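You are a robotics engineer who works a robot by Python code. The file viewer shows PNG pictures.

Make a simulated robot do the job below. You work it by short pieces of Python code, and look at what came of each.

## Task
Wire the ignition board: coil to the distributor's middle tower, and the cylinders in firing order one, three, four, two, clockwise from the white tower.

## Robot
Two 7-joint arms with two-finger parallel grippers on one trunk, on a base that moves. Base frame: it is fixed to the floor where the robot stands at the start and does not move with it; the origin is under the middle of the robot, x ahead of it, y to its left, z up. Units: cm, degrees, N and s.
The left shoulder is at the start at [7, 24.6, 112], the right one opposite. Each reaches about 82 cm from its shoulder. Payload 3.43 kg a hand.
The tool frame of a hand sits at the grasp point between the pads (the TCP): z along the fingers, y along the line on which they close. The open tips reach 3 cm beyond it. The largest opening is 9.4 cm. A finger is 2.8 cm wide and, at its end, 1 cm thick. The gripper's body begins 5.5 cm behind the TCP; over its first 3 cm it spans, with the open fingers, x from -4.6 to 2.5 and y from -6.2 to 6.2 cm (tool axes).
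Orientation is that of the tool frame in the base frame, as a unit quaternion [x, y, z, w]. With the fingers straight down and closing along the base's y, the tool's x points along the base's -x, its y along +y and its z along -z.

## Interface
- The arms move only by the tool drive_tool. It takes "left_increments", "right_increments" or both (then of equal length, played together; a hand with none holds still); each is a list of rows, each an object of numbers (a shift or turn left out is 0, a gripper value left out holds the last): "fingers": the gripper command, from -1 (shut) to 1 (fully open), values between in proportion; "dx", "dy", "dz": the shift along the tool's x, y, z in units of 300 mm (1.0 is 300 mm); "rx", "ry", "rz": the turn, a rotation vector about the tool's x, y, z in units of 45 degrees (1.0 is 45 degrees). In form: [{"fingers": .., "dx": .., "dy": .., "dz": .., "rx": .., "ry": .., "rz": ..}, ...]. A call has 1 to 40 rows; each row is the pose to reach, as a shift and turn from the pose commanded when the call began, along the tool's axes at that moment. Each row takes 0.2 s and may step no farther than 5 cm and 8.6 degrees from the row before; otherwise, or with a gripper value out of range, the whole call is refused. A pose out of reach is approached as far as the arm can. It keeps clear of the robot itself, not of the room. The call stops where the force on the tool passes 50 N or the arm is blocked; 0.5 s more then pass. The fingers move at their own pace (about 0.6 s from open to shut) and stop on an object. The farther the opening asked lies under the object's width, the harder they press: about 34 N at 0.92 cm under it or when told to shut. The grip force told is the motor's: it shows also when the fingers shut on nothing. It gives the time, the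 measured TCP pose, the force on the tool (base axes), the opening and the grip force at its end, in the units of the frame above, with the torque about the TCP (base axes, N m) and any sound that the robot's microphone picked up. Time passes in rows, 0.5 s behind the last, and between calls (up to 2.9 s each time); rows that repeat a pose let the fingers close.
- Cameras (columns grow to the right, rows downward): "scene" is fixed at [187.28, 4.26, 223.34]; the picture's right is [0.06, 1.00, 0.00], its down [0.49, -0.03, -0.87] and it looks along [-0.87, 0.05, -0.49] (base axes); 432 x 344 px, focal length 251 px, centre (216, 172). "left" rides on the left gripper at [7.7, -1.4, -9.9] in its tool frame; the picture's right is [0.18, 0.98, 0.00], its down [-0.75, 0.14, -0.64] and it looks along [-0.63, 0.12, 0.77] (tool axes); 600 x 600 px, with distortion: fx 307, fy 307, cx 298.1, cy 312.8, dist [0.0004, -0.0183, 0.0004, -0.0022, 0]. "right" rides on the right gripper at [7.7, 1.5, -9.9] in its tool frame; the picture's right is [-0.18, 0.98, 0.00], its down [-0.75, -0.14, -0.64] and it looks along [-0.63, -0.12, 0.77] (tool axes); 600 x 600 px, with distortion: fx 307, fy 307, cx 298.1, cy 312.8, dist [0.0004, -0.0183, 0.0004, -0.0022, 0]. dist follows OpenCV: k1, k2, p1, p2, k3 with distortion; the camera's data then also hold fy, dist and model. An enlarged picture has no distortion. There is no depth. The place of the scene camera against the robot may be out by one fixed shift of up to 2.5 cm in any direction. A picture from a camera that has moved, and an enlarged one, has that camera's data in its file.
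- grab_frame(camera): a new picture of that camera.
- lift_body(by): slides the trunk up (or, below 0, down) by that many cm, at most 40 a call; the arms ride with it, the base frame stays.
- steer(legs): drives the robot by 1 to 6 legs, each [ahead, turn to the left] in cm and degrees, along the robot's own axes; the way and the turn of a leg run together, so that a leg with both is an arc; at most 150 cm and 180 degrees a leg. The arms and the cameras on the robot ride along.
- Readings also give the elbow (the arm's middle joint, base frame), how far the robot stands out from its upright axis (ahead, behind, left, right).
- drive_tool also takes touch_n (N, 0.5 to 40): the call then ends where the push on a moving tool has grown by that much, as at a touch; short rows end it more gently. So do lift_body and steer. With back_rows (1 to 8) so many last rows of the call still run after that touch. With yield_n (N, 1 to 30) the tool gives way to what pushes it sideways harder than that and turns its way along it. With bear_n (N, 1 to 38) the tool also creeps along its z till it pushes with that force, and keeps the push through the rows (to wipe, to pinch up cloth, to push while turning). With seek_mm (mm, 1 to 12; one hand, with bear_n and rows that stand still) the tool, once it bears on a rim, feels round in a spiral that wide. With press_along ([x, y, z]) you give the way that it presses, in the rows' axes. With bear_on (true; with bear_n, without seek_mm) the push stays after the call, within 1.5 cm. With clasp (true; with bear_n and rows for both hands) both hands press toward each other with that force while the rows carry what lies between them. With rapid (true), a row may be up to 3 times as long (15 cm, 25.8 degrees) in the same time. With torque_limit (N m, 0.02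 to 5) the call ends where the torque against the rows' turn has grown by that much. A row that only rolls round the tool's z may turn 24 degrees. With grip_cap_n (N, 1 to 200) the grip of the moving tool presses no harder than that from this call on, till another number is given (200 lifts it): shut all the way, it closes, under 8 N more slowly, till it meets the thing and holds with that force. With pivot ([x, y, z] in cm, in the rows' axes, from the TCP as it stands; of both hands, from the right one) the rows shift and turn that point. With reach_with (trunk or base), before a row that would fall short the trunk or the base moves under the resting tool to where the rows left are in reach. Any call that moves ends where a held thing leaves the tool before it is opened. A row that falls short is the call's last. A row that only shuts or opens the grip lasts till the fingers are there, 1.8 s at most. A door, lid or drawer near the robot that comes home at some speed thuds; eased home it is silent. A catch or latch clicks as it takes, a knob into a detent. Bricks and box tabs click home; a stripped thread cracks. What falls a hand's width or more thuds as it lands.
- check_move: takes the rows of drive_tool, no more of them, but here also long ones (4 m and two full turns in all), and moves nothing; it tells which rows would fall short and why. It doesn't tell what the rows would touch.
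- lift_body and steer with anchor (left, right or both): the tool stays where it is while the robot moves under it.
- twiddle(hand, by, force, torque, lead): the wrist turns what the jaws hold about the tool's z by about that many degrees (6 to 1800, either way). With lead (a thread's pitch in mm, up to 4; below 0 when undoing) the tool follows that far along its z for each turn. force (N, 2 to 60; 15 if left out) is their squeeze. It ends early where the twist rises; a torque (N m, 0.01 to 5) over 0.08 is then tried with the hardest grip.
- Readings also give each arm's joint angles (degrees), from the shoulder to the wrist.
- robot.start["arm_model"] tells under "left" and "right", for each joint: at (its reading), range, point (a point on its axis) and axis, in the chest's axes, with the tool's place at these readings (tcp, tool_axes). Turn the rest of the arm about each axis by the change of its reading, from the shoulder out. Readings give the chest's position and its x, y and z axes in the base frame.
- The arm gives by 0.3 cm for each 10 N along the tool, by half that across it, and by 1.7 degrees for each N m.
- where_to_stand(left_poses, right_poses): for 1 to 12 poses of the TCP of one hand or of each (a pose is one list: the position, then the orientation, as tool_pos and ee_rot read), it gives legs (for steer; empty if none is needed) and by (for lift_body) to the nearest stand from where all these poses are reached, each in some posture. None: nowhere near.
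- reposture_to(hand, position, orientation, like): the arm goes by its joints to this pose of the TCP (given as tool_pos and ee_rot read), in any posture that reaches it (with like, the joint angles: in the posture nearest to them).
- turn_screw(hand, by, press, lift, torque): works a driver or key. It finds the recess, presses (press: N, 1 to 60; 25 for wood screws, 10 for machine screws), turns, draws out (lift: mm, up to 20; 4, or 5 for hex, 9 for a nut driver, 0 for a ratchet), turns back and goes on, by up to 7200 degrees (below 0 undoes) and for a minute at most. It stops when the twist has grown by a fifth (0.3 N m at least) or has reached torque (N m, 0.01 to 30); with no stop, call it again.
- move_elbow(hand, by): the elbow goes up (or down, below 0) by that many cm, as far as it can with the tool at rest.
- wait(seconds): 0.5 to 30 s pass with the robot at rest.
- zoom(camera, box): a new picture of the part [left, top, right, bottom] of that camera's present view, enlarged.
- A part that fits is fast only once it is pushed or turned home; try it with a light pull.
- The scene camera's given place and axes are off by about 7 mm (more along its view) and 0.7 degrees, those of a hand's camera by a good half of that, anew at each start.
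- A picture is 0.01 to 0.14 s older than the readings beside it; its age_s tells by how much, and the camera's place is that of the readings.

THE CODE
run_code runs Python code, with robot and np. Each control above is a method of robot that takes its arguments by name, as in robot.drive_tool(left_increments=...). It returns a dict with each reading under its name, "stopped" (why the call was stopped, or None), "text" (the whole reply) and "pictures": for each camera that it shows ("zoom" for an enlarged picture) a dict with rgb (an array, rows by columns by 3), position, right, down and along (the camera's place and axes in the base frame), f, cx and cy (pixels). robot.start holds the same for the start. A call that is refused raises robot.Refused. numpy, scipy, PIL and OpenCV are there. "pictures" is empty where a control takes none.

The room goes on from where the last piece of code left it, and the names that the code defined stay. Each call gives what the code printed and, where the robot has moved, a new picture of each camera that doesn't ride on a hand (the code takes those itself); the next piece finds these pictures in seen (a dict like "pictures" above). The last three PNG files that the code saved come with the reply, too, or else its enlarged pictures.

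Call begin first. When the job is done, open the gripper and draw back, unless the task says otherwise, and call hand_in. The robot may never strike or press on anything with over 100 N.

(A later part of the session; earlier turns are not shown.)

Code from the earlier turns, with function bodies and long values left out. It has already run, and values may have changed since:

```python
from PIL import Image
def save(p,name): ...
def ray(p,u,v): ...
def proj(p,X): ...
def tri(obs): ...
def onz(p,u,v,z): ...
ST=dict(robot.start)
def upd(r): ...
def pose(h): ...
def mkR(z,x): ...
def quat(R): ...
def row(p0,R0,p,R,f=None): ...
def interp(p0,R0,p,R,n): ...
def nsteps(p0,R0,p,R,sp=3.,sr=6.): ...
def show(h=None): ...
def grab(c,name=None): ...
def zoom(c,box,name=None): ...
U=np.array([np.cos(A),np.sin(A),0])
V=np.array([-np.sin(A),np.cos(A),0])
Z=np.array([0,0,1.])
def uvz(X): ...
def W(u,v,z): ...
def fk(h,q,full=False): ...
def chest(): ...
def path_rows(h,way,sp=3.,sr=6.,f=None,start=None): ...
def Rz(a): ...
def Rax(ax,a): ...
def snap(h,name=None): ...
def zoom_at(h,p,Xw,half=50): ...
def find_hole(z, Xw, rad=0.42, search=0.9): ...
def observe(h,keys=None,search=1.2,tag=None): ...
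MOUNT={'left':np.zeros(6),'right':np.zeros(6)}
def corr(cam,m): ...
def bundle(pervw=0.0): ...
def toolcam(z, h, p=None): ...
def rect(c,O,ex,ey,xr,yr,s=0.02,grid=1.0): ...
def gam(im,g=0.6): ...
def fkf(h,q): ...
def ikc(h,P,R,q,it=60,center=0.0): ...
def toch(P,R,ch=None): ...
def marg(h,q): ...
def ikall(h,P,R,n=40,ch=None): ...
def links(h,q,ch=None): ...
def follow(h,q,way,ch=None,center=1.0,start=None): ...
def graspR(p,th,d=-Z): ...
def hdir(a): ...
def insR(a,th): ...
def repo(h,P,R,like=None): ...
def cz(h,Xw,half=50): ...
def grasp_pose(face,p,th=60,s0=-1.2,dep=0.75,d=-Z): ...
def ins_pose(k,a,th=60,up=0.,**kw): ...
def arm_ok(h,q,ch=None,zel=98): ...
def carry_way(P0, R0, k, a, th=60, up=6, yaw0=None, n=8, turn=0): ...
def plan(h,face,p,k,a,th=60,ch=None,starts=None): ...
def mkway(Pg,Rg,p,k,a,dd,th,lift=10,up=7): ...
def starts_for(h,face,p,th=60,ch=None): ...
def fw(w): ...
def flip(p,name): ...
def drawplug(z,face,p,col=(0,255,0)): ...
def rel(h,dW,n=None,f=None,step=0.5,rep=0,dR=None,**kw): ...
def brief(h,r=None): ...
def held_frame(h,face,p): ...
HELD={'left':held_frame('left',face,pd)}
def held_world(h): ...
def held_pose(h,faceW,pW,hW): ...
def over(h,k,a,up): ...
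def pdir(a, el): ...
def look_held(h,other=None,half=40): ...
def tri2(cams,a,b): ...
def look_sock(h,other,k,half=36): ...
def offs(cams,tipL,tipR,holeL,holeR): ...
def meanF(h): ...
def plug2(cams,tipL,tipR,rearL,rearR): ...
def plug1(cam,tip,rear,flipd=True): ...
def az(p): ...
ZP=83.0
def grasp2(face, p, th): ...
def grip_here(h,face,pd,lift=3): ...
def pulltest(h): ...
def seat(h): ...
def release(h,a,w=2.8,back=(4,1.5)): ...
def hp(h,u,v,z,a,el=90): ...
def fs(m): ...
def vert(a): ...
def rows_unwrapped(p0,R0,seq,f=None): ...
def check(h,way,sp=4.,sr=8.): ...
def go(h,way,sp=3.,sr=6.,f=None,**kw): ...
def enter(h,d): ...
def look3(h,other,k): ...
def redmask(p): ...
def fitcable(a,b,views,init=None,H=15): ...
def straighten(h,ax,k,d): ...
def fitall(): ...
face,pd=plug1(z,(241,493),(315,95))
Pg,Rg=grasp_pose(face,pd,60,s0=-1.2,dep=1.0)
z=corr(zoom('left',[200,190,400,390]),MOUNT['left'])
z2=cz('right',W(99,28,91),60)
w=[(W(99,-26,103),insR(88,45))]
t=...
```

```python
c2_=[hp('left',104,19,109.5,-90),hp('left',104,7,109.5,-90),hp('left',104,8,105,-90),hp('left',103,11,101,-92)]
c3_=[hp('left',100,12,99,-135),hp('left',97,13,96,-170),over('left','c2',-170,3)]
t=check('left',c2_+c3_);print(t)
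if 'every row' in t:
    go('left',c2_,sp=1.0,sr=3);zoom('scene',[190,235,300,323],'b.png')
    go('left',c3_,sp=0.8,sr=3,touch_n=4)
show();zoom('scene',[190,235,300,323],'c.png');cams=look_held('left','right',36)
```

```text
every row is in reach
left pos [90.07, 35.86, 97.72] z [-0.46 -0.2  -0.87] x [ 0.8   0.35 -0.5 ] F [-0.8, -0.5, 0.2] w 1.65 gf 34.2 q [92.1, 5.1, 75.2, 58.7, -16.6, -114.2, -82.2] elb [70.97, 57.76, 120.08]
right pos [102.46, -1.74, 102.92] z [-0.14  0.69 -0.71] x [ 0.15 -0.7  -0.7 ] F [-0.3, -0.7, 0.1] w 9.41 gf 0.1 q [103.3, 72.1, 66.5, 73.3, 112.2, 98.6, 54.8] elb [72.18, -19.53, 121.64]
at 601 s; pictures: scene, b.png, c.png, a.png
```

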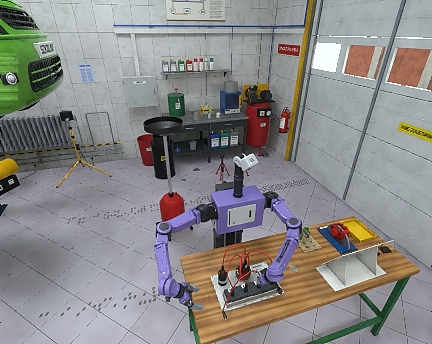

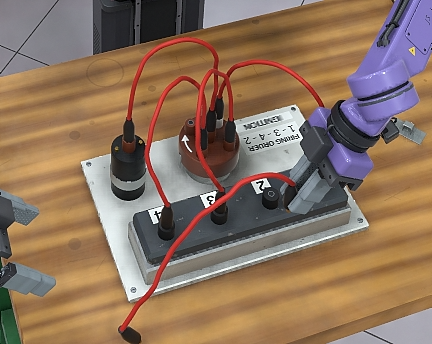

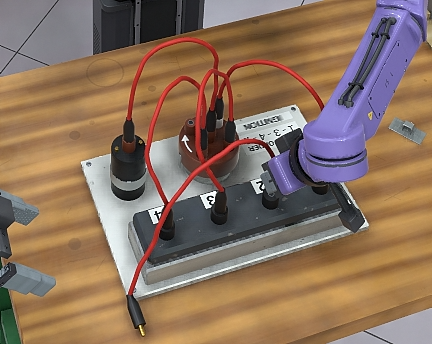

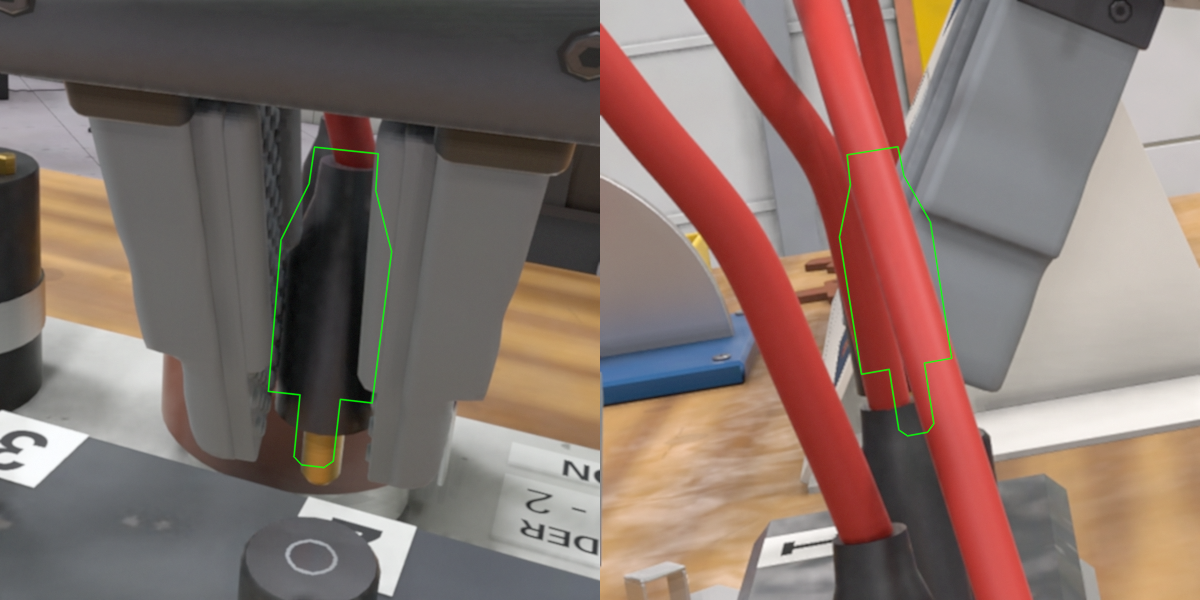

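```python
for w in [[(W(107,-20,102),insR(95,45))],[(W(106,-21,102),insR(90,45))]]:
    t=check('right',w);print(t)
    if 'every row' in t: go('right',w,sp=2);break
cams=look_held('left','right',36)
```

```text
every row is in reach
at 604 s; pictures: scene, a.png
```

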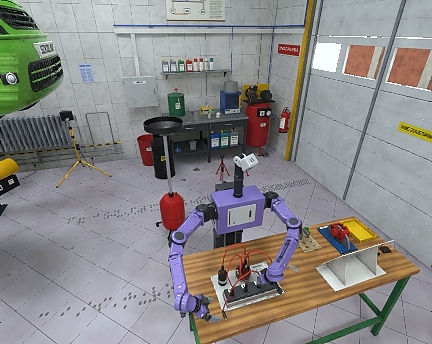

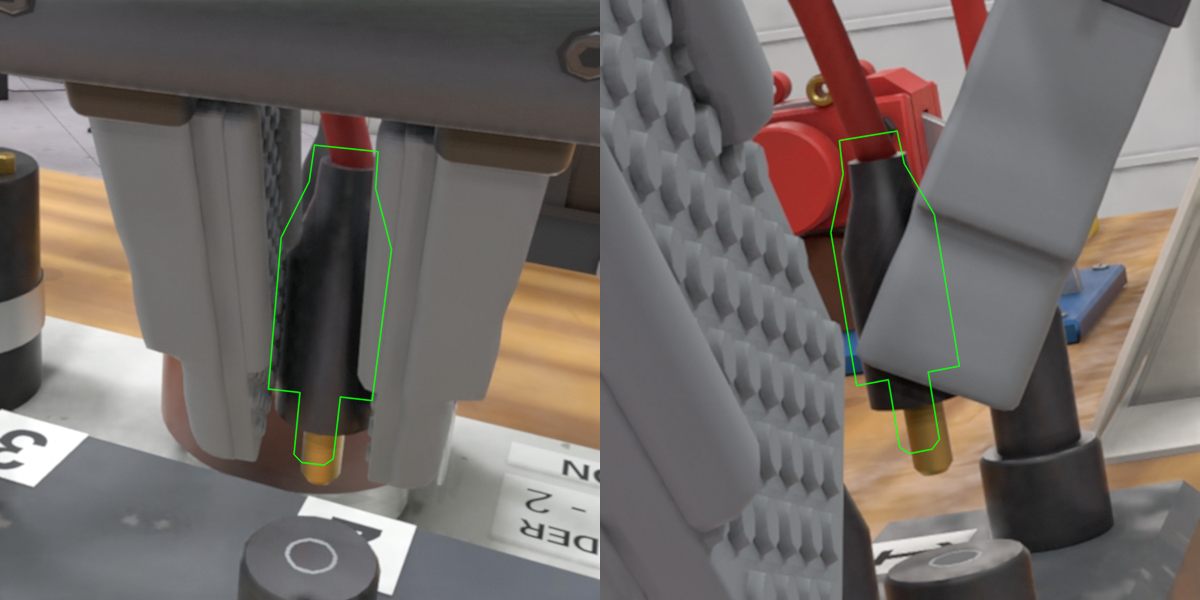

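```python
plug2(cams,(320,477),(932,469),(347,160),(877,158))
d=offs(cams,(320,477),(932,469),(311,556),(956,559))
r=rel('left',[d[0],d[1],d[2]+0.35],step=0.3,rep=2);brief('left',r)
cams=look_sock('left','right','c2',half=26)
```

```text
tip [94.25 13.35 92.97] [0.09, 0.09] rear [94.21 13.23 98.78] [0.12, 0.12] len 5.81 ax [ 0.01  0.02 -1.  ]
tip [94.25 13.35 92.97] [0.09, 0.09] hole [94.38 13.37 91.29] [0.14, 0.14] d [ 0.13  0.01 -1.68]
left uvz [96.18 13.49 96.2 ] F [-0.53 -0.08  0.1 ] M [ 0.03 -0.01  0.  ] w 1.65 gf 33.9 stop None
   > left joints allow a turn about the tool's z of: [130.0, -290.0]
at 609 s; pictures: scene, a.png
```

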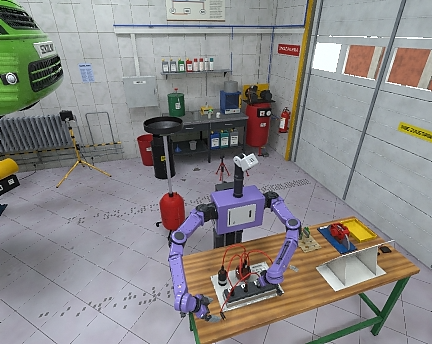

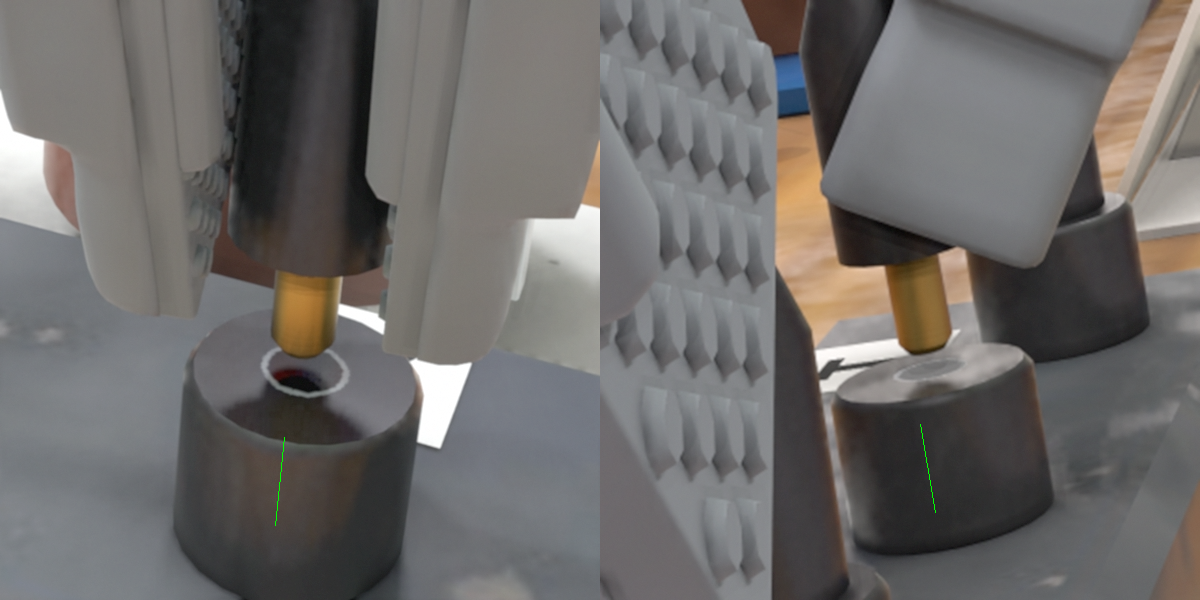

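```python
d=offs(cams,(303,346),(925,346),(305,371),(928,371))
if enter('left',d): print(seat('left'))
cams=look_sock('left','right','c2',half=26)
```

```text
tip [94.36 13.32 91.67] [0.15, 0.15] hole [94.33 13.36 91.33] [0.16, 0.16] d [-0.03  0.04 -0.34]
left uvz [96.18 13.58 95.13] F [1.01 0.78 0.2 ] M [ 0.01  0.04 -0.01] w 1.65 gf 34.3 stop stopped in row 15 (left hand): the force on the tool changed by as much as was asked; the commanded pose now lies on the row's line, as far along as the tool got
   > left joints allow a turn about the tool's z of: [120.0, -290.0]
   > stopped in row 15 (left hand): the force on the tool changed by as much as was asked; the commanded pose now lies on the row's line, as far along as the tool got
depth 0.73
left uvz [96.24 13.56 94.5 ] F [ 1.89 -0.26 15.7 ] M [-0.01  0.26  0.01] w 1.65 gf 34.4 stop None
   > left joints allow a turn about the tool's z of: [120.0, -290.0]
   > heard: snap
True
at 616 s; pictures: scene, a.png
```

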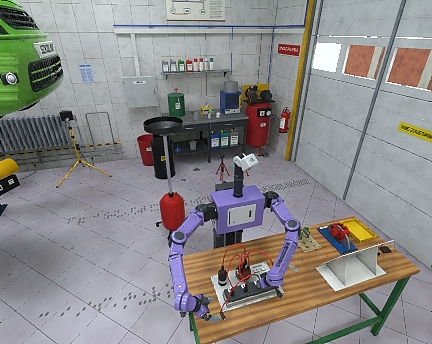

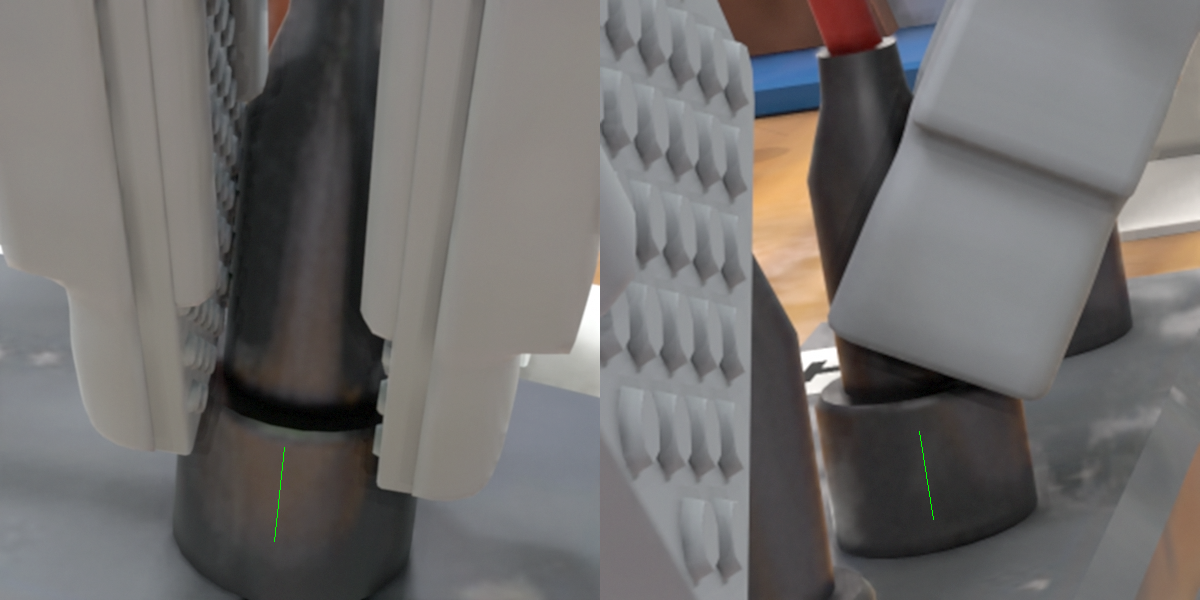

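```python
release('left',-170,w=3.0,back=(4,0.7))
w=[(W(101,16,103),insR(-140,60)),(W(102,26,108),insR(-105,60)),(W(96,36,110),insR(-95,55))];t=check('left',w);print(t)
if 'every row' in t: go('left',w,sp=1.2,sr=3.5,touch_n=5)
show();zs=corr(zoom('scene',[190,235,300,323],'c.png'),MOUNT['scene']);flip(snap('right'),'b.png');flip(snap('left'),'a.png')
```

```text
pull [ 2.06 -0.4  -5.03] rise 0.02
left uvz [95.99 13.54 94.52] F [-0.22 -0.46  0.6 ] M [-0.    0.02  0.  ] w 3.06 gf 0.1 stop None
left uvz [98.7  14.01 97.89] F [0.31 0.44 0.4 ] M [-0.02  0.01 -0.01] w 3.06 gf 0.1 stop None
   > left joints allow a turn about the tool's z of: [120.0, -280.0]
every row is in reach
left pos [84.86, 57.84, 110.2] z [ 0.09 -0.57 -0.82] x [-0.12  0.81 -0.57] F [0.3, -0.6, -0.4] w 3.06 gf 0.0 q [117.4, 62.6, 65.8, 101.3, -22.0, -84.8, -40.7] elb [51.14, 78.11, 126.13]
right pos [108.52, 5.82, 101.93] z [-0.23  0.67 -0.71] x [ 0.23 -0.67 -0.71] F [0.4, 0.1, 0.9] w 9.41 gf 0.2 q [96.2, 49.5, 67.2, 50.5, 117.2, 104.0, 45.4] elb [79.95, -11.48, 121.18]
at 637 s; pictures: scene, c.png, b.png, a.png
```

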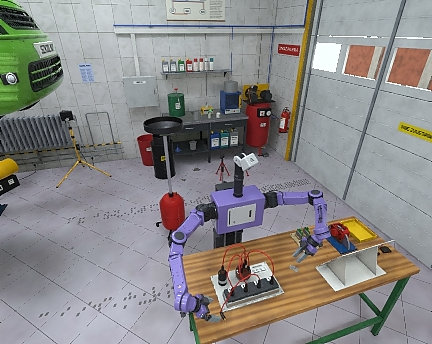

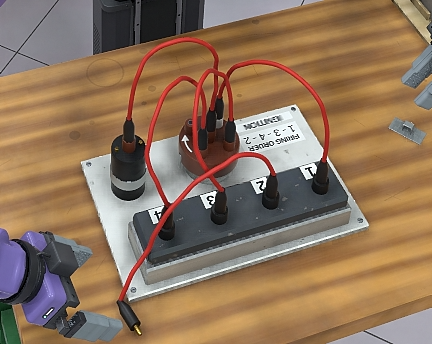

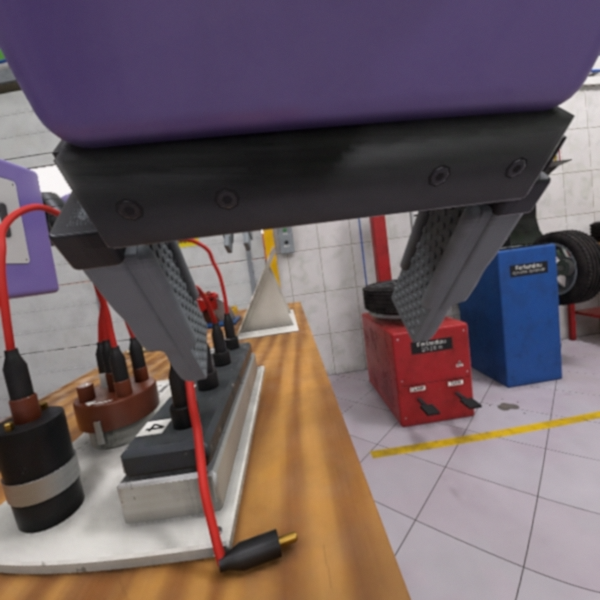

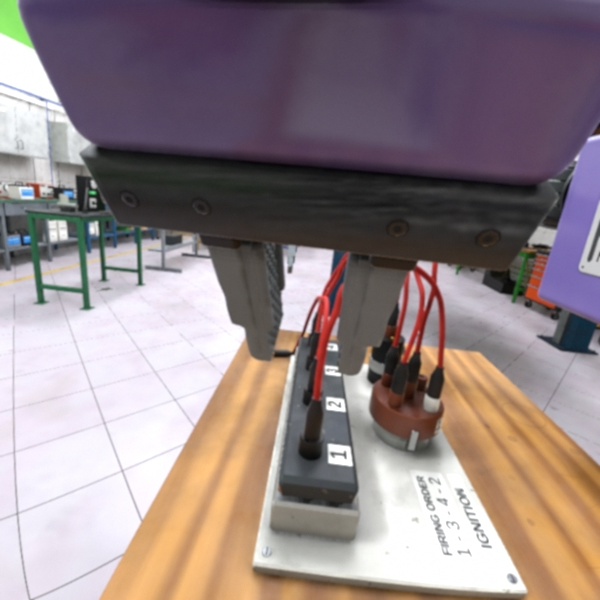

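```python
c0=onz(zs,129,315,ZP);print(uvz(c0))
r=upd(robot.steer(legs=[[-5,0]]));print(r['stopped'],uvz(ST['chest position']))
w=[(W(101,-20,104),vert(-50)),(W(103,-15,103),vert(0)),(c0+W(2.5,-1,15),graspR(hdir(10),0))];t=check('right',w);print(t)
if 'every row' in t: go('right',w,sp=2,sr=4,f=fw(6));show('right')
p=corr(snap('right','b.png'),MOUNT['right']);z=cz('right',c0,50);flip(z,'a.png')
```

```text
[100.69 -11.53  83.  ]
None [ 42.17  14.75 120.  ]
every row is in reach
right pos [102.81, 12.33, 98.05] z [ 0.  0. -1.] x [0.92 0.4  0.  ] F [0.0, 0.1, -0.2] w 6.0 gf 0.0 q [107.4, 36.9, 56.1, 72.0, 85.8, 86.9, -7.3] elb [76.95, -7.17, 125.67]
at 645 s; pictures: scene, b.png, a.png
```

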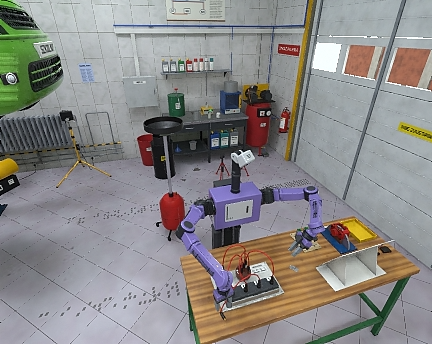

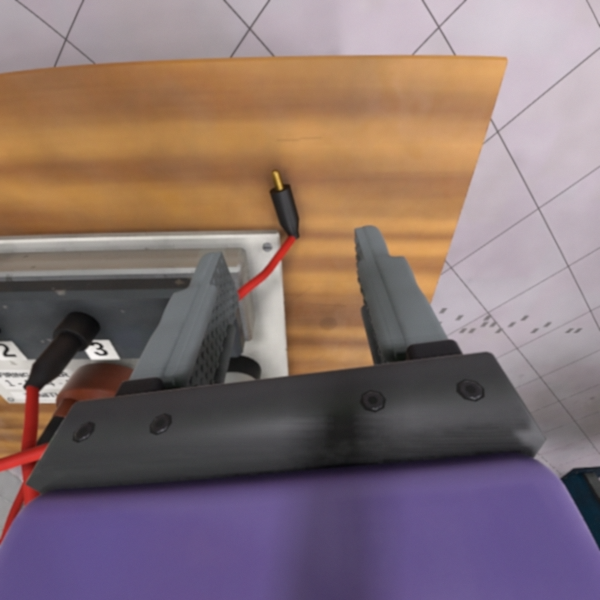

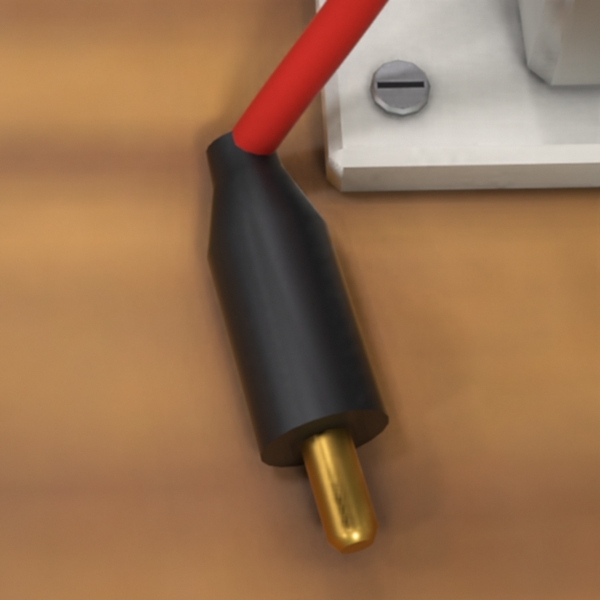

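```python
face,pd=plug1(z,(351,544),(242,148));a0=az(pd)
print('plate corner',uvz(onz(z,599-343,599-188,82.3)))
Pg,Rg=grasp_pose(face,pd,0,s0=-1.9,dep=0.65)
go('right',[(Pg+5*Z+pd*1.5,Rg)],sp=1.5,f=fw(2.9));go('right',[(Pg+1.5*Z,Rg)],sp=0.7,touch_n=3);brief('right')
z=corr(zoom('right',[200,190,400,390]),MOUNT['right']);Image.fromarray(drawplug(z,face,pd)[::-1,::-1]).save('a.png');zoom('scene',[195,270,255,318],'c.png')
```

```text
tip [103.98 -10.95  83.  ] rear [ 98.49 -12.24  83.  ] len 5.64 az 13.2
plate corner [ 98.8  -10.74  82.3 ]
right uvz [102.16 -11.41  86.53] F [0.24 0.15 0.3 ] M [-0.   -0.01  0.  ] w 2.89 gf 0.0 stop None
at 649 s; pictures: scene, a.png, c.png
```

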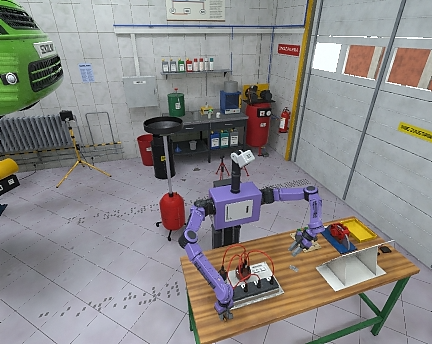

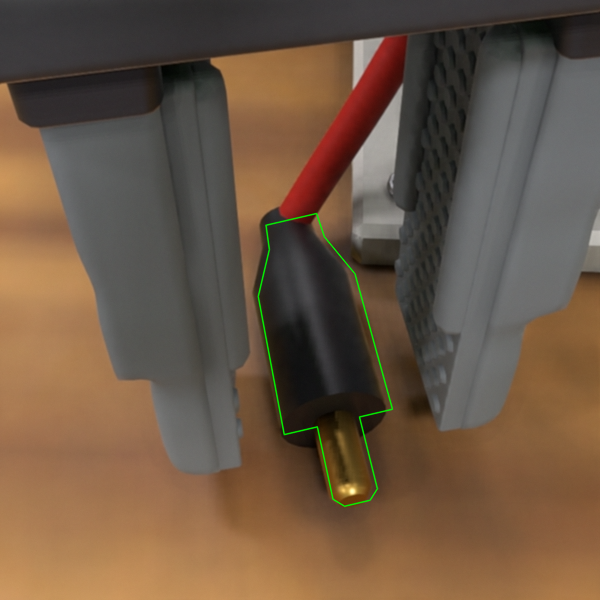

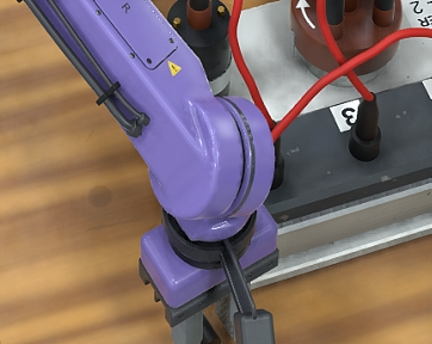

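```python
go('right',[(Pg,Rg)],sp=0.3,touch_n=3);brief('right');HELD['right']=held_frame('right',face,pd)
r=rel('right',0*Z,n=4,f=-1);brief('right')
if 1.35<ST['right_grip_width']<1.8:
    r=rel('right',W(0.6,-0.8,1.5),step=0.5)
    w=[hp('right',104,-13.5,84.5,-25+180,0),hp('right',104.2,-15.5,84.5,-62+180,0)];t=check('right',w);print(t)
    if 'every row' in t and go('right',w,sp=0.8,sr=3,touch_n=4):
        r=rel('right',-1.9*Z,n=12,touch_n=2.5);brief('right');face,pd=held_world('right')
        rel('right',0*Z,n=3,f=fw(3.4));rel('right',3*Z+pd*1.0,step=0.7);rel('right',7*Z+pd*3,step=1.2)
show('right');z=cz('right',face-1.5*pd,55);flip(z,'a.png');zoom('scene',[190,255,270,319],'c.png')
```

```text
right uvz [102.26 -11.48  85.35] F [ 0.13 -0.75  0.4 ] M [ 0.03 -0.03  0.01] w 2.89 gf 0.1 stop None
right uvz [102.27 -11.48  85.34] F [ 0.05  0.19 -0.6 ] M [0.01 0.01 0.  ] w 1.54 gf 34.2 stop None
right hand would fall short: row 7, 8, 9, 10, 11, 12, 13, 14 (row 7: the arm is stretched; short by 0.2 cm and 6.0 degrees; no clear posture reaches the last pose from here; it does with the base 20.0 cm ahead and 0.0 to the left; with reach_with the robot looks for a place from which the rows are in reach)
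right pos [102.7, 12.51, 86.93] z [ 0. -0. -1.] x [0.89 0.45 0.  ] F [-0.6, 0.4, 0.0] w 1.54 gf 34.1 q [93.9, 33.8, 56.7, 66.3, 85.9, 74.7, -6.2] elb [78.16, -5.65, 120.2]
at 653 s; pictures: scene, a.png, c.png
```

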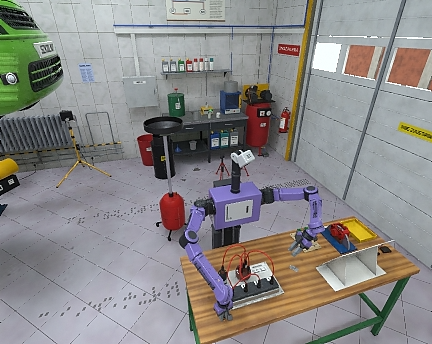

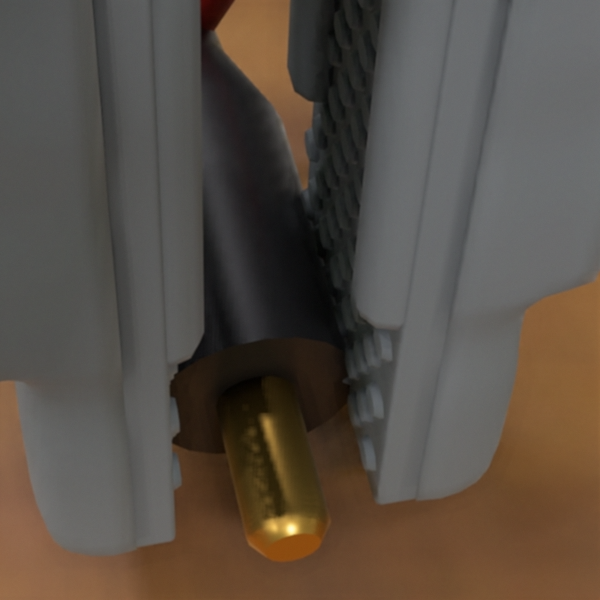

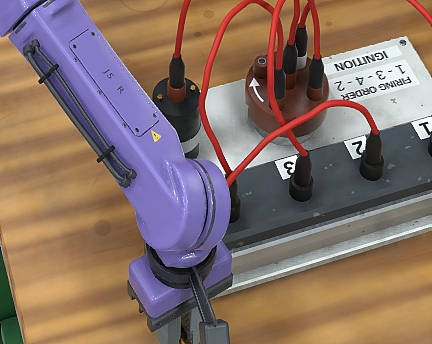

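```python
def vpose(faceW,a):
    R=vert(a);return faceW-R@HELD['right'][0],R
w=[vpose(W(104,-13.5,84.5),-25),vpose(W(104.2,-15.5,84.5),-62)];t=check('right',w);print(t)
if 'every row' in t and go('right',w,sp=0.8,sr=3,touch_n=4):
    r=rel('right',-1.9*Z,n=12,touch_n=2.5);brief('right');face,pd=held_world('right')
    rel('right',0*Z,n=3,f=fw(3.6));rel('right',3*Z+pd*1.0,step=0.7);rel('right',7*Z+pd*2,step=1.2,f=fw(6))
show('right');z=cz('right',face-1.5*pd,55);flip(z,'a.png');zoom('scene',[190,255,270,319],'c.png')
```

```text
every row is in reach
right uvz [104.08 -15.1   85.35] F [-1.43 -0.37  0.1 ] M [-0.03  0.02 -0.01] w 1.54 gf 33.8 stop stopped in row 12 (right hand): the force on the tool changed by as much as was asked; the commanded pose now lies on the row's line, as far along as the tool got
right pos [106.5, 7.69, 95.35] z [-0.  0. -1.] x [ 0.67 -0.74 -0.  ] F [-0.3, -0.1, 0.9] w 5.96 gf 0.0 q [101.1, 36.5, 57.2, 59.7, 86.7, 86.5, 54.0] elb [77.39, -6.9, 123.22]
at 666 s; pictures: scene, a.png, c.png
```

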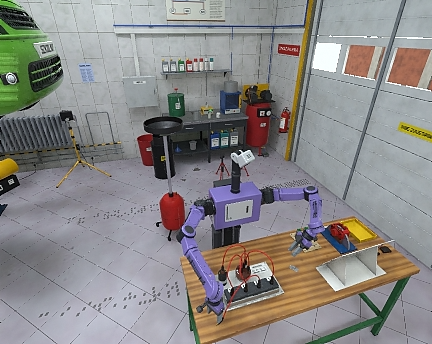

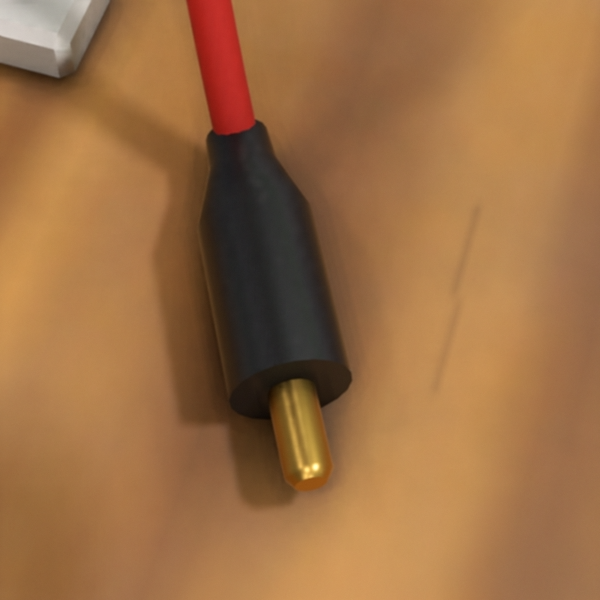

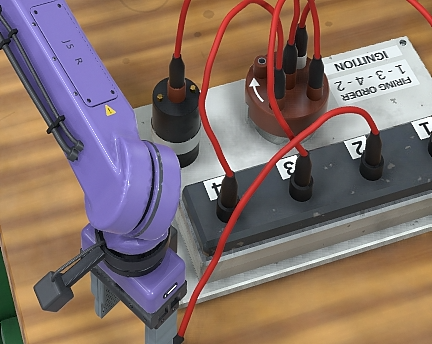

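```python
face,pd=plug1(z,(309,481),(237,134));a0=az(pd);th=15
Pg,Rg=grasp_pose(face,pd,th,s0=-3.0,dep=0.9)
HELD['right']=(Rg.T@(face-Pg),Rg.T@pd);print(HELD['right'],uvz(Pg))
appr=[(Pg+8*Z+pd*3,Rg),(Pg+3*Z+pd*0.7,Rg),(Pg,Rg)]
up_=[(Pg+3*Z,Rg),hp('right',103,-14,97,118,5),hp('right',101,-9,111,105,10),hp('right',96,0,121,75,10),hp('right',87,7,123,35,10),hp('right',77,9,120,20,10)]
dn_=[hp('right',71,9,113,20,35),hp('right',71,9,103,25,75),hp('right',73,5,97,35),over('right','t1',35,3),over('right','t1',35,0)]
print(check('right',appr+up_))
qs,ok=follow('right',np.array(ST['right_joint angles']),appr+up_);print(ok,qs[-1].round(0),min(marg('right',x) for x in qs))
for ub in(33,30,28):
    ch=(W(ub,14.8,120),np.stack([U,V,Z],1));q,e=ikc('right',*toch(*up_[-1],ch),qs[-1]);q2,ok=follow('right',q,dn_,ch);print(ub,e,ok,q2[-1].round(0),min(marg('right',x) for x in q2),uvz(links('right',q2[-1],ch)[[3,5]]).round(0).tolist())
ok=go('right',appr[:2],sp=1.5,sr=4,f=fw(3.3))
go('right',[(Pg+1.3*Z,Rg)],sp=1,touch_n=4);brief('right')
z=corr(zoom('right',[200,190,400,390]),MOUNT['right']);Image.fromarray(drawplug(z,face,pd)[::-1,::-1]).save('a.png');zoom('scene',[190,255,270,319],'c.png')
```

```text
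tip [104.74 -16.73  83.  ] rear [101.97 -11.72  83.  ] len 5.73 az -61.1
(array([1.73, 0.  , 2.86]), array([ 0.97, -0.  ,  0.26])) [102.92 -13.42  85.31]
right hand would fall short: row 26 (row 26: joint 1, 7 at its end (1 is at the shoulder); short by 0.8 cm and 1.0 degrees; another posture of the arm reaches the last pose; with reach_with the robot looks for a place from which the rows are in reach)
False [133.  24.  77.  90.  87. 125. 170.] 1.888918388221498
33 1.5729254340428729 False [ 82.  26. 127. 117.  13. 161. 172.] 0.0 [[67.0, -20.0, 118.0], [69.0, 8.0, 136.0]]
30 0.5348831023328684 False [127.  18.  76.  77.  83. 125. 172.] 0.0 [[60.0, -16.0, 136.0], [80.0, 10.0, 142.0]]
28 0 False [127.  15.  72.  72.  85. 124. 170.] 2.2741704519224584 [[58.0, -15.0, 137.0], [80.0, 10.0, 142.0]]
right uvz [102.92 -13.4   86.73] F [-0.92 -0.39 -1.  ] M [ 0.02 -0.01  0.01] w 3.26 gf 0.0 stop None
at 670 s; pictures: scene, a.png, c.png
```

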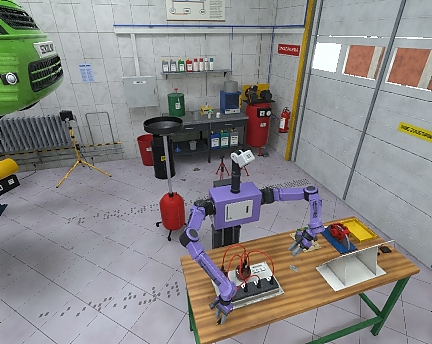

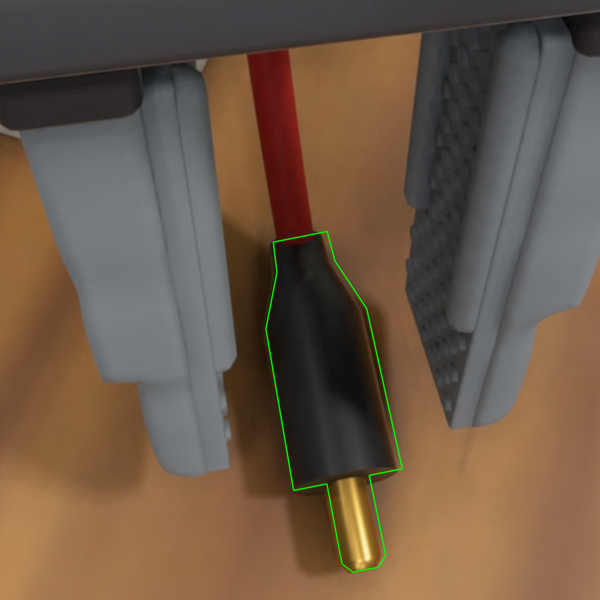

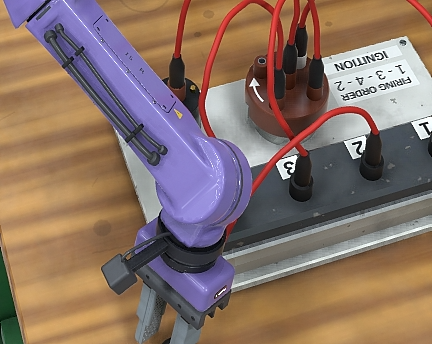

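```python
qn=np.array(ST['right_joint angles'])
def variant(a1,e1,af):
    up=[(Pg+3*Z,Rg),hp('right',103,-14,97,118,5),hp('right',101,-9,111,105,15),hp('right',96,0,120,(105+a1)/2,e1*0.7),hp('right',87,7,121,a1+8,e1),hp('right',78,9,119,a1,e1)]
    dn=[hp('right',72,9,113,a1,(e1+90)/2),hp('right',71.5,9,103,af,90),hp('right',73.5,4,96.5,af),over('right','t1',af,3),over('right','t1',af,0)]
    return up,dn
for a1,e1,af in[(60,30,45),(55,45,40),(50,45,35),(45,60,35),(60,60,45),(45,75,40)]:
    up,dn=variant(a1,e1,af);qs,ok=follow('right',qn,up);out=[a1,e1,af,ok,round(min(marg('right',x) for x in qs)),qs[-1].round(0)]
    ch=(W(31,14.8,120),np.stack([U,V,Z],1));q,e=ikc('right',*toch(*up[-1],ch),qs[-1]);q2,ok=follow('right',q,dn,ch)
    print(*out,'|',round(e,2),ok,round(min(marg('right',x) for x in q2)),q2[-1].round(0),uvz(links('right',q2[-1],ch)[[3,5]]).round(0).tolist(),check('right',up)[:60])
```

```text
60 30 45 True 3 [131.  41.  87. 119.  93.  98. 169.] | 0 False 3 [120.  48.  86. 118.  88.  80. 169.] [[57.0, -29.0, 130.0], [70.0, 1.0, 136.0]] every row is in reach
55 45 40 False 6 [128.  51.  86. 118.  94.  84. 166.] | 0 False 3 [125.  44.  83. 110.  90.  81. 169.] [[57.0, -28.0, 133.0], [73.0, 1.0, 139.0]] every row is in reach
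50 45 35 False 0 [128.  50.  85. 119.  91.  84. 172.] | 1.13 False 0 [124.  44.  85. 111.  86.  83. 172.] [[57.0, -28.0, 132.0], [72.0, 2.0, 139.0]] every row is in reach
45 60 35 False 10 [123.  58.  85. 116.  94.  73. 162.] | 0.23 False 0 [ 58.  37. 147. 133.  30. 110. 172.] [[60.0, -26.0, 109.0], [65.0, -2.0, 132.0]] right hand would fall short: row 20, 21 (row 20: joint 3, 7 
60 60 45 False 9 [123.  62.  87. 126.  99.  67. 163.] | 0 False 3 [121.  55.  84. 119.  94.  63. 169.] [[54.0, -32.0, 129.0], [71.0, -3.0, 136.0]] every row is in reach
45 75 40 False 6 [119.  68.  86. 125.  96.  56. 166.] | 3.63 False 0 [ 53.  39. 147. 134.  32.  97. 172.] [[58.0, -27.0, 108.0], [65.0, -2.0, 130.0]] right hand would fall short: row 18, 19, 20, 21 (row 18: joi
at 670 s; pictures: scene
```

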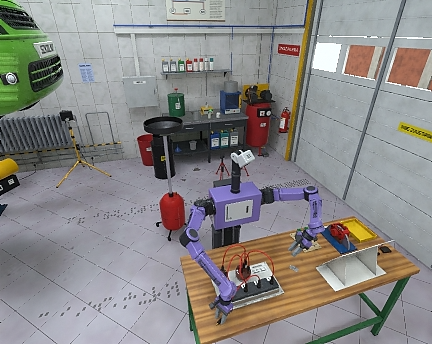

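```python
sol=[q for q in ikall('right',Pg,Rg,80) if arm_ok('right',q,zel=112) and marg('right',q)>10 and q[5]<0]
for q0 in sol[:3]:
  print(q0.round(0),uvz(links('right',q0)[3]).round(0))
  for a1,e1,af in[(20,10,35),(35,25,35),(45,35,40)]:
    up,dn=variant(a1,e1,af);qs,ok=follow('right',q0,up);out=[a1,e1,af,ok,round(min(marg('right',x) for x in qs)),qs[-1].round(0)]
    ch=(W(31,14.8,120),np.stack([U,V,Z],1));q,e=ikc('right',*toch(*up[-1],ch),qs[-1]);q2,ok=follow('right',q,dn,ch)
    print('   ',*out,'|',round(e,2),ok,round(min(marg('right',x) for x in q2)),q2[-1].round(0),uvz(links('right',q2[-1],ch)[[3,5]]).round(0).tolist())
```

```text
[111.  -6.  -7.  72.   1. -38. -98.] [ 77.  -7. 128.]
    20 10 35 True 5 [165.  11.  44. 104.  11. -93.  55.] | 0 False 0 [170.  26.  41. 140. -77. -36.  90.] [[45.0, -21.0, 146.0], [60.0, 4.0, 129.0]]
    35 25 35 True 0 [170.  21.  48. 116.  -4. -77.  42.] | 0 False 5 [163.  41.  46. 139. -73. -41.  69.] [[47.0, -27.0, 142.0], [61.0, 1.0, 130.0]]
    45 35 40 True 0 [170.  31.  50. 123. -15. -67.  35.] | 0 False 2 [158.  50.  45. 142. -79. -36.  56.] [[47.0, -31.0, 138.0], [61.0, -2.0, 129.0]]
[ 78.  38.  81.  72. -84. -88. -53.] [ 73. -25. 114.]
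    20 10 35 True 22 [ 148.   24.   63.  104.   -3. -104.   77.] | 0 False 4 [144.  43.  62. 140. -81. -65.  97.] [[53.0, -28.0, 138.0], [60.0, 4.0, 129.0]]
    35 25 35 True 26 [144.  34.  73. 116. -22. -95.  68.] | 0 False 5 [134.  53.  72. 139. -78. -66.  77.] [[53.0, -31.0, 133.0], [61.0, 1.0, 130.0]]
    45 35 40 True 21 [140.  43.  79. 123. -32. -88.  60.] | 0 False 2 [125.  61.  77. 142. -82. -59.  61.] [[52.0, -34.0, 129.0], [61.0, -2.0, 129.0]]
[110.  12.  15.  72. -39. -47. -72.] [ 77. -15. 127.]
    20 10 35 True 9 [161.  16.  49. 104.   6. -96.  61.] | 0 False 4 [157.  37.  51. 140. -80. -52.  95.] [[49.0, -25.0, 142.0], [60.0, 4.0, 129.0]]
    35 25 35 True 3 [167.  23.  50. 116.  -7. -79.  45.] | 0 False 5 [156.  45.  51. 139. -75. -48.  72.] [[49.0, -29.0, 140.0], [61.0, 1.0, 130.0]]
    45 35 40 True 0 [170.  31.  50. 123. -16. -68.  35.] | 0 False 2 [157.  51.  46. 142. -79. -37.  56.] [[48.0, -31.0, 138.0], [61.0, -2.0, 129.0]]
at 670 s; pictures: none, as the robot has not moved
```

```python
q0=sol[1]
def variant2(a1,e1,af):
    up=[(Pg+3*Z,Rg),hp('right',103,-14,97,118,5),hp('right',101,-9,111,105,15),hp('right',96,0,120,(105+a1)/2,e1*0.7),hp('right',87,8,121,a1+8,e1),hp('right',77,10,118,a1,e1)]
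    dn=[hp('right',73,10,110,a1,35),hp('right',72.5,9,102,af,50),hp('right',73.5,4.5,97,af,90),over('right','t1',af,3),over('right','t1',af,0)]
    return up,dn
for a1,e1,af in[(30,25,35),(35,25,42)]:
    up,dn=variant2(a1,e1,af);qs,ok=follow('right',q0,up);print(a1,e1,af,ok,round(min(marg('right',x) for x in qs)),qs[-1].round(0))
    for ub,zb in[(28,120),(25,120),(22,120),(28,126),(25,126)]:
        ch=(W(ub,14.8,zb),np.stack([U,V,Z],1));q,e=ikc('right',*toch(*up[-1],ch),qs[-1]);q2,ok=follow('right',q,dn,ch)
        print('   ',ub,zb,round(e,2),ok,round(min(marg('right',x) for x in q2)),q2[-1].round(0),uvz(links('right',q2[-1],ch)[[3,5]]).round(0).tolist())
Pq,Rq=W(88,-30,116),Rg
qq,e=ikc('right',*toch(Pq,Rq),q0,center=1);print(qq.round(0),e)
```

```text
30 25 35 True 25 [145.  33.  73. 117. -23. -93.  74.]
    28 120 0 False 1 [  98.   66.   60.  143. -159.  -49.   95.] [[49.0, -35.0, 120.0], [58.0, -5.0, 110.0]]
    25 120 0 False 6 [  96.   64.   64.  138. -157.  -45.   92.] [[47.0, -35.0, 120.0], [58.0, -5.0, 110.0]]
    22 120 0 False 10 [  95.   61.   66.  132. -154.  -42.   88.] [[45.0, -34.0, 120.0], [58.0, -5.0, 110.0]]
    28 126 0 False 6 [  95.   58.   57.  138. -157.  -51.   97.] [[52.0, -33.0, 126.0], [59.0, -3.0, 113.0]]
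    25 126 0 False 10 [  94.   57.   60.  132. -154.  -47.   93.] [[50.0, -33.0, 126.0], [59.0, -3.0, 113.0]]
35 25 42 True 26 [144.  33.  74. 117. -23. -93.  70.]
    28 120 0 False 3 [  93.   70.   66.  141. -156.  -37.   79.] [[47.0, -36.0, 119.0], [60.0, -6.0, 110.0]]
    25 120 0 False 8 [  91.   68.   69.  136. -152.  -34.   75.] [[46.0, -36.0, 119.0], [60.0, -6.0, 110.0]]
    22 120 0 False 0 [  69.   68.   88.  129. -164.  -26.   73.] [[42.0, -36.0, 115.0], [59.0, -8.0, 107.0]]
    28 126 0 False 8 [  91.   63.   63.  136. -154.  -40.   81.] [[51.0, -34.0, 125.0], [60.0, -5.0, 113.0]]
    25 126 0 False 0 [  68.   66.   82.  130. -164.  -32.   75.] [[45.0, -35.0, 120.0], [60.0, -6.0, 110.0]]
[ 112.   80.   90.  106.  -43. -139.  -43.] 0
at 670 s; pictures: none, as the robot has not moved
```

```python
for a1,e1,af in[(30,25,30),(35,25,40)]:
    up,dn=variant2(a1,e1,af);qs,ok=follow('right',q0,up);print(a1,e1,af,ok)
    for ub,zb in[(26,112),(22,112),(26,104),(22,104),(26,98),(22,98),(18,104)]:
        ch=(W(ub,14.8,zb),np.stack([U,V,Z],1));q,e=ikc('right',*toch(*up[-1],ch),qs[-1],center=1);q2,ok=follow('right',q,dn,ch)
        print('   ',ub,zb,round(e,2),q.round(0),ok,round(min(marg('right',x) for x in q2)),q2[-1].round(0),uvz(links('right',q2[-1],ch)[[3,5]]).round(0).tolist())
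ch=(W(24,14.8,108),np.stack([U,V,Z],1))
for q in ikall('right',*over('right','t1',35,0),60,ch):
    if arm_ok('right',q,ch,94): print(q.round(0),uvz(links('right',q,ch)[3]).round(0))
```

```text
30 25 30 True
    26 112 0 [ 136.   17.   72.   72.  -15. -111.   58.] False 0 [ 114.   64.   63.  144. -135.  -55.   94.] [[47.0, -35.0, 117.0], [57.0, -3.0, 110.0]]
    22 112 0 [ 131.   11.   71.   60.  -15. -114.   54.] False 6 [ 105.   65.   66.  138. -152.  -48.   96.] [[44.0, -35.0, 115.0], [56.0, -5.0, 107.0]]
    26 104 0 [ 140.    8.   71.   53.   -2. -128.   60.] False 1 [ 125.   64.   70.  143. -112.  -57.   84.] [[46.0, -35.0, 112.0], [57.0, -3.0, 110.0]]
    22 104 0 [ 134.   -1.   70.   34.    0. -134.   56.] True 3 [  95.   60.   75.  129. -161.  -45.   99.] [[46.0, -34.0, 105.0], [60.0, -4.0, 99.0]]
    26 98 0 [ 140.   -6.   68.   24.   20. -153.   68.] False 1 [ 129.   68.   73.  143. -110.  -55.   82.] [[44.0, -36.0, 106.0], [56.0, -5.0, 107.0]]
    22 98 3.67 [ 133.  -14.   13.    2.   65. -153.   56.] False 0 [ 133.  -14.   13.    2.   65. -153.   56.] [[51.0, -2.0, 115.0], [74.0, 6.0, 139.0]]
    18 104 2.48 [ 126.  -15.   21.    2.   48. -144.   48.] False 0 [ 126.  -15.   21.    2.   48. -144.   48.] [[49.0, -1.0, 118.0], [74.0, 7.0, 139.0]]
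35 25 40 True
    26 112 0 [ 135.   17.   73.   72.  -15. -112.   54.] False 1 [ 102.   74.   69.  143. -145.  -36.   76.] [[44.0, -37.0, 113.0], [58.0, -7.0, 108.0]]
    22 112 0 [ 131.   12.   72.   60.  -15. -115.   49.] True 0 [  50.   60.  110.  121. -164.  -24.   65.] [[42.0, -34.0, 102.0], [62.0, -7.0, 99.0]]
    26 104 0 [ 139.    9.   72.   53.   -1. -128.   56.] False 1 [ 115.   74.   73.  143. -117.  -41.   64.] [[43.0, -37.0, 108.0], [58.0, -7.0, 108.0]]
    22 104 0 [ 134.   -0.   71.   34.    0. -135.   52.] True 7 [  86.   64.   85.  126. -156.  -27.   77.] [[44.0, -35.0, 103.0], [62.0, -7.0, 99.0]]
    26 98 0 [ 139.   -6.   69.   23.   20. -154.   64.] True 0 [ 105.   69.   76.  135. -142.  -32.   76.] [[46.0, -36.0, 101.0], [62.0, -7.0, 99.0]]
    22 98 3.7 [ 133.  -14.   14.    2.   66. -153.   52.] False 0 [ 133.  -14.   14.    2.   66. -153.   52.] [[51.0, -2.0, 115.0], [74.0, 6.0, 139.0]]
    18 104 2.51 [ 126.  -15.   22.    2.   49. -144.   43.] False 0 [ 126.  -15.   22.    2.   49. -144.   43.] [[49.0, -1.0, 118.0], [74.0, 7.0, 139.0]]
[126.  47.  34. 130. -33.  44. -62.] [ 49. -30. 118.]
[  42.   60.  122.  130.    4.   39. -136.] [ 43. -34.  97.]
[  53.   63.  111.  130. -161.  -38.   74.] [ 44. -34.  99.]
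[146.  -4.   7. 130. -50.  72. -13.] [ 50.  -7. 130.]
[ -53.  134. -147.  130.  -34.   44.  -60.] [ 49. -30. 119.]
[  62.   64.  102.  130.   -4.   38. -119.] [ 45. -35. 101.]
[  85.   64.   77.  130.  -12.   37. -102.] [ 46. -35. 106.]
at 670 s; pictures: none, as the robot has not moved
```

```python
for th in(22,28):
  Pg,Rg=grasp_pose(face,pd,th,s0=-2.8 if th<25 else -2.6,dep=0.9);HELD['right']=(Rg.T@(face-Pg),Rg.T@pd)
  q0,e=ikc('right',*toch(Pg,Rg),sol[1])
  for a1,e1,af in[(30,25,32),(35,25,40)]:
    up,dn=variant2(a1,e1,af);qs,ok=follow('right',q0,up);print(th,a1,e1,af,ok,q0.round(0),round(min(marg('right',x) for x in qs)))
    for ub,zb in[(23,120),(23,112),(23,106),(20,112),(20,106)]:
        ch=(W(ub,14.8,zb),np.stack([U,V,Z],1));q,e=ikc('right',*toch(*up[-1],ch),qs[-1],center=1);q2,ok=follow('right',q,dn,ch)
        print('   ',ub,zb,round(e,2),ok,round(min(marg('right',x) for x in q2)),q2[-1].round(0),uvz(links('right',q2[-1],ch)[[3,5]]).round(0).tolist())
```

```text
22 30 25 32 True [ 79.  37.  78.  75. -90. -90. -46.] 24
    23 120 0 False 9 [ 101.   61.   59.  134. -155.  -46.   96.] [[46.0, -34.0, 122.0], [58.0, -4.0, 110.0]]
    23 112 0 True 0 [  85.   59.   75.  127. -164.  -42.   94.] [[47.0, -33.0, 110.0], [61.0, -4.0, 101.0]]
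    23 106 0 True 3 [ 103.   60.   68.  130. -151.  -42.   92.] [[47.0, -33.0, 109.0], [61.0, -4.0, 101.0]]
    20 112 0 True 1 [  87.   56.   74.  120. -163.  -38.   93.] [[45.0, -32.0, 110.0], [61.0, -4.0, 101.0]]
    20 106 2.44 False 0 [ 124.  -17.   11.    2.   67. -157.   59.] [[51.0, -1.0, 119.0], [77.0, 8.0, 139.0]]
22 35 25 40 True [ 79.  37.  78.  75. -90. -90. -46.] 25
    23 120 0 False 11 [  92.   66.   68.  132. -153.  -33.   77.] [[44.0, -35.0, 119.0], [59.0, -7.0, 110.0]]
    23 112 0 True 6 [  79.   63.   83.  124. -158.  -28.   75.] [[46.0, -34.0, 109.0], [63.0, -6.0, 101.0]]
    23 106 0 True 6 [  98.   63.   73.  127. -145.  -29.   74.] [[46.0, -34.0, 107.0], [63.0, -6.0, 101.0]]
    20 112 0 True 10 [  79.   59.   83.  117. -154.  -25.   70.] [[44.0, -33.0, 108.0], [63.0, -6.0, 101.0]]
    20 106 2.42 False 0 [ 124.  -17.   12.    2.   67. -157.   54.] [[51.0, -1.0, 119.0], [77.0, 8.0, 139.0]]
28 30 25 32 True [ 80.  36.  76.  77. -94. -92. -40.] 22
    23 120 0 False 0 [  90.   55.   65.  123. -164.  -41.   98.] [[49.0, -32.0, 119.0], [62.0, -4.0, 106.0]]
    23 112 0 True 5 [ 100.   56.   63.  126. -153.  -42.   93.] [[48.0, -32.0, 114.0], [62.0, -4.0, 103.0]]
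    23 106 7.41 False 0 [ 134.  -16.   14.   16.   80. -164.   71.] [[52.0, -1.0, 123.0], [78.0, 10.0, 140.0]]
    20 112 0.51 False 2 [ 120.  -18.   29.    4.   52. -160.   63.] [[52.0, 1.0, 123.0], [79.0, 11.0, 140.0]]
    20 106 4.72 False 7 [ 131.  -16.    4.   16.   64. -144.   47.] [[50.0, -2.0, 122.0], [78.0, 8.0, 138.0]]
28 35 25 40 True [ 80.  36.  76.  77. -94. -92. -40.] 23
    23 120 0 True 2 [  72.   58.   81.  117. -162.  -28.   75.] [[47.0, -33.0, 114.0], [64.0, -6.0, 103.0]]
    23 112 0 True 8 [  95.   60.   69.  124. -147.  -30.   74.] [[47.0, -33.0, 112.0], [64.0, -6.0, 103.0]]
    23 106 7.1 False 0 [ 134.  -17.   15.   16.   79. -164.   66.] [[52.0, -1.0, 123.0], [78.0, 10.0, 140.0]]
    20 112 0.43 False 7 [ 125.  -16.   29.   13.   44. -149.   50.] [[51.0, -0.0, 126.0], [79.0, 11.0, 140.0]]
    20 106 4.68 False 7 [ 131.  -16.    4.   16.   64. -144.   42.] [[50.0, -1.0, 122.0], [78.0, 8.0, 138.0]]
at 670 s; pictures: none, as the robot has not moved
```

```python
th=22;Pg,Rg=grasp_pose(face,pd,th,s0=-2.8,dep=0.9);HELD['right']=(Rg.T@(face-Pg),Rg.T@pd)
P,R=pose('right');w=[(P+3*Z+pd*1,R),(P+9*Z+pd*4,R),(W(98,-30,108),R),(W(86,-42,116),R)];t=check('right',w);print(t)
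if 'every row' in t and go('right',w,sp=2):
    show('right');Pq=W(86,-42,116)
    for q in sorted([q for q in ikall('right',Pq,Rg,60) if arm_ok('right',q) and q[5]<0],key=lambda q:-marg('right',q)): print(q.round(0),uvz(links('right',q)[3]).round(0))
```

```text
every row is in reach
right pos [93.28, -20.65, 115.71] z [ 0.17 -0.19 -0.97] x [ 0.65 -0.71  0.26] F [-0.2, 0.5, -0.3] w 3.26 gf 0.1 q [166.7, 88.5, 35.2, 95.6, 30.0, 133.5, 14.4] elb [59.89, -25.22, 121.7]
[ 100.   91.  103.  101.  -60. -131.  -67.] [ 52. -39. 121.]
[ 117.   91.   85.  101.  -60. -131.  -67.] [ 52. -39. 121.]
[ -32.   89. -125.  101.  -60. -132.  -66.] [ 52. -39. 121.]
[ 152.   91.   52.  101.  -59. -132.  -66.] [ 52. -39. 120.]
[ 154.   -3.  -49.  101.   33.  -51. -159.] [ 64. -11. 145.]
[ 143.  -11.  -60.  101.   57.  -58. -171.] [ 68.  -7. 142.]
[ 169.   92.   34.  101.  -59. -133.  -66.] [ 52. -39. 120.]
[  -9.   88. -147.  101.  -59. -133.  -66.] [ 52. -39. 120.]
[  65.    3. -137.  101. -164. -161. -123.] [ 76. -13. 109.]
[  55.   92.  147.  101.  -60. -129.  -68.] [ 51. -39. 121.]
at 676 s; pictures: scene
```

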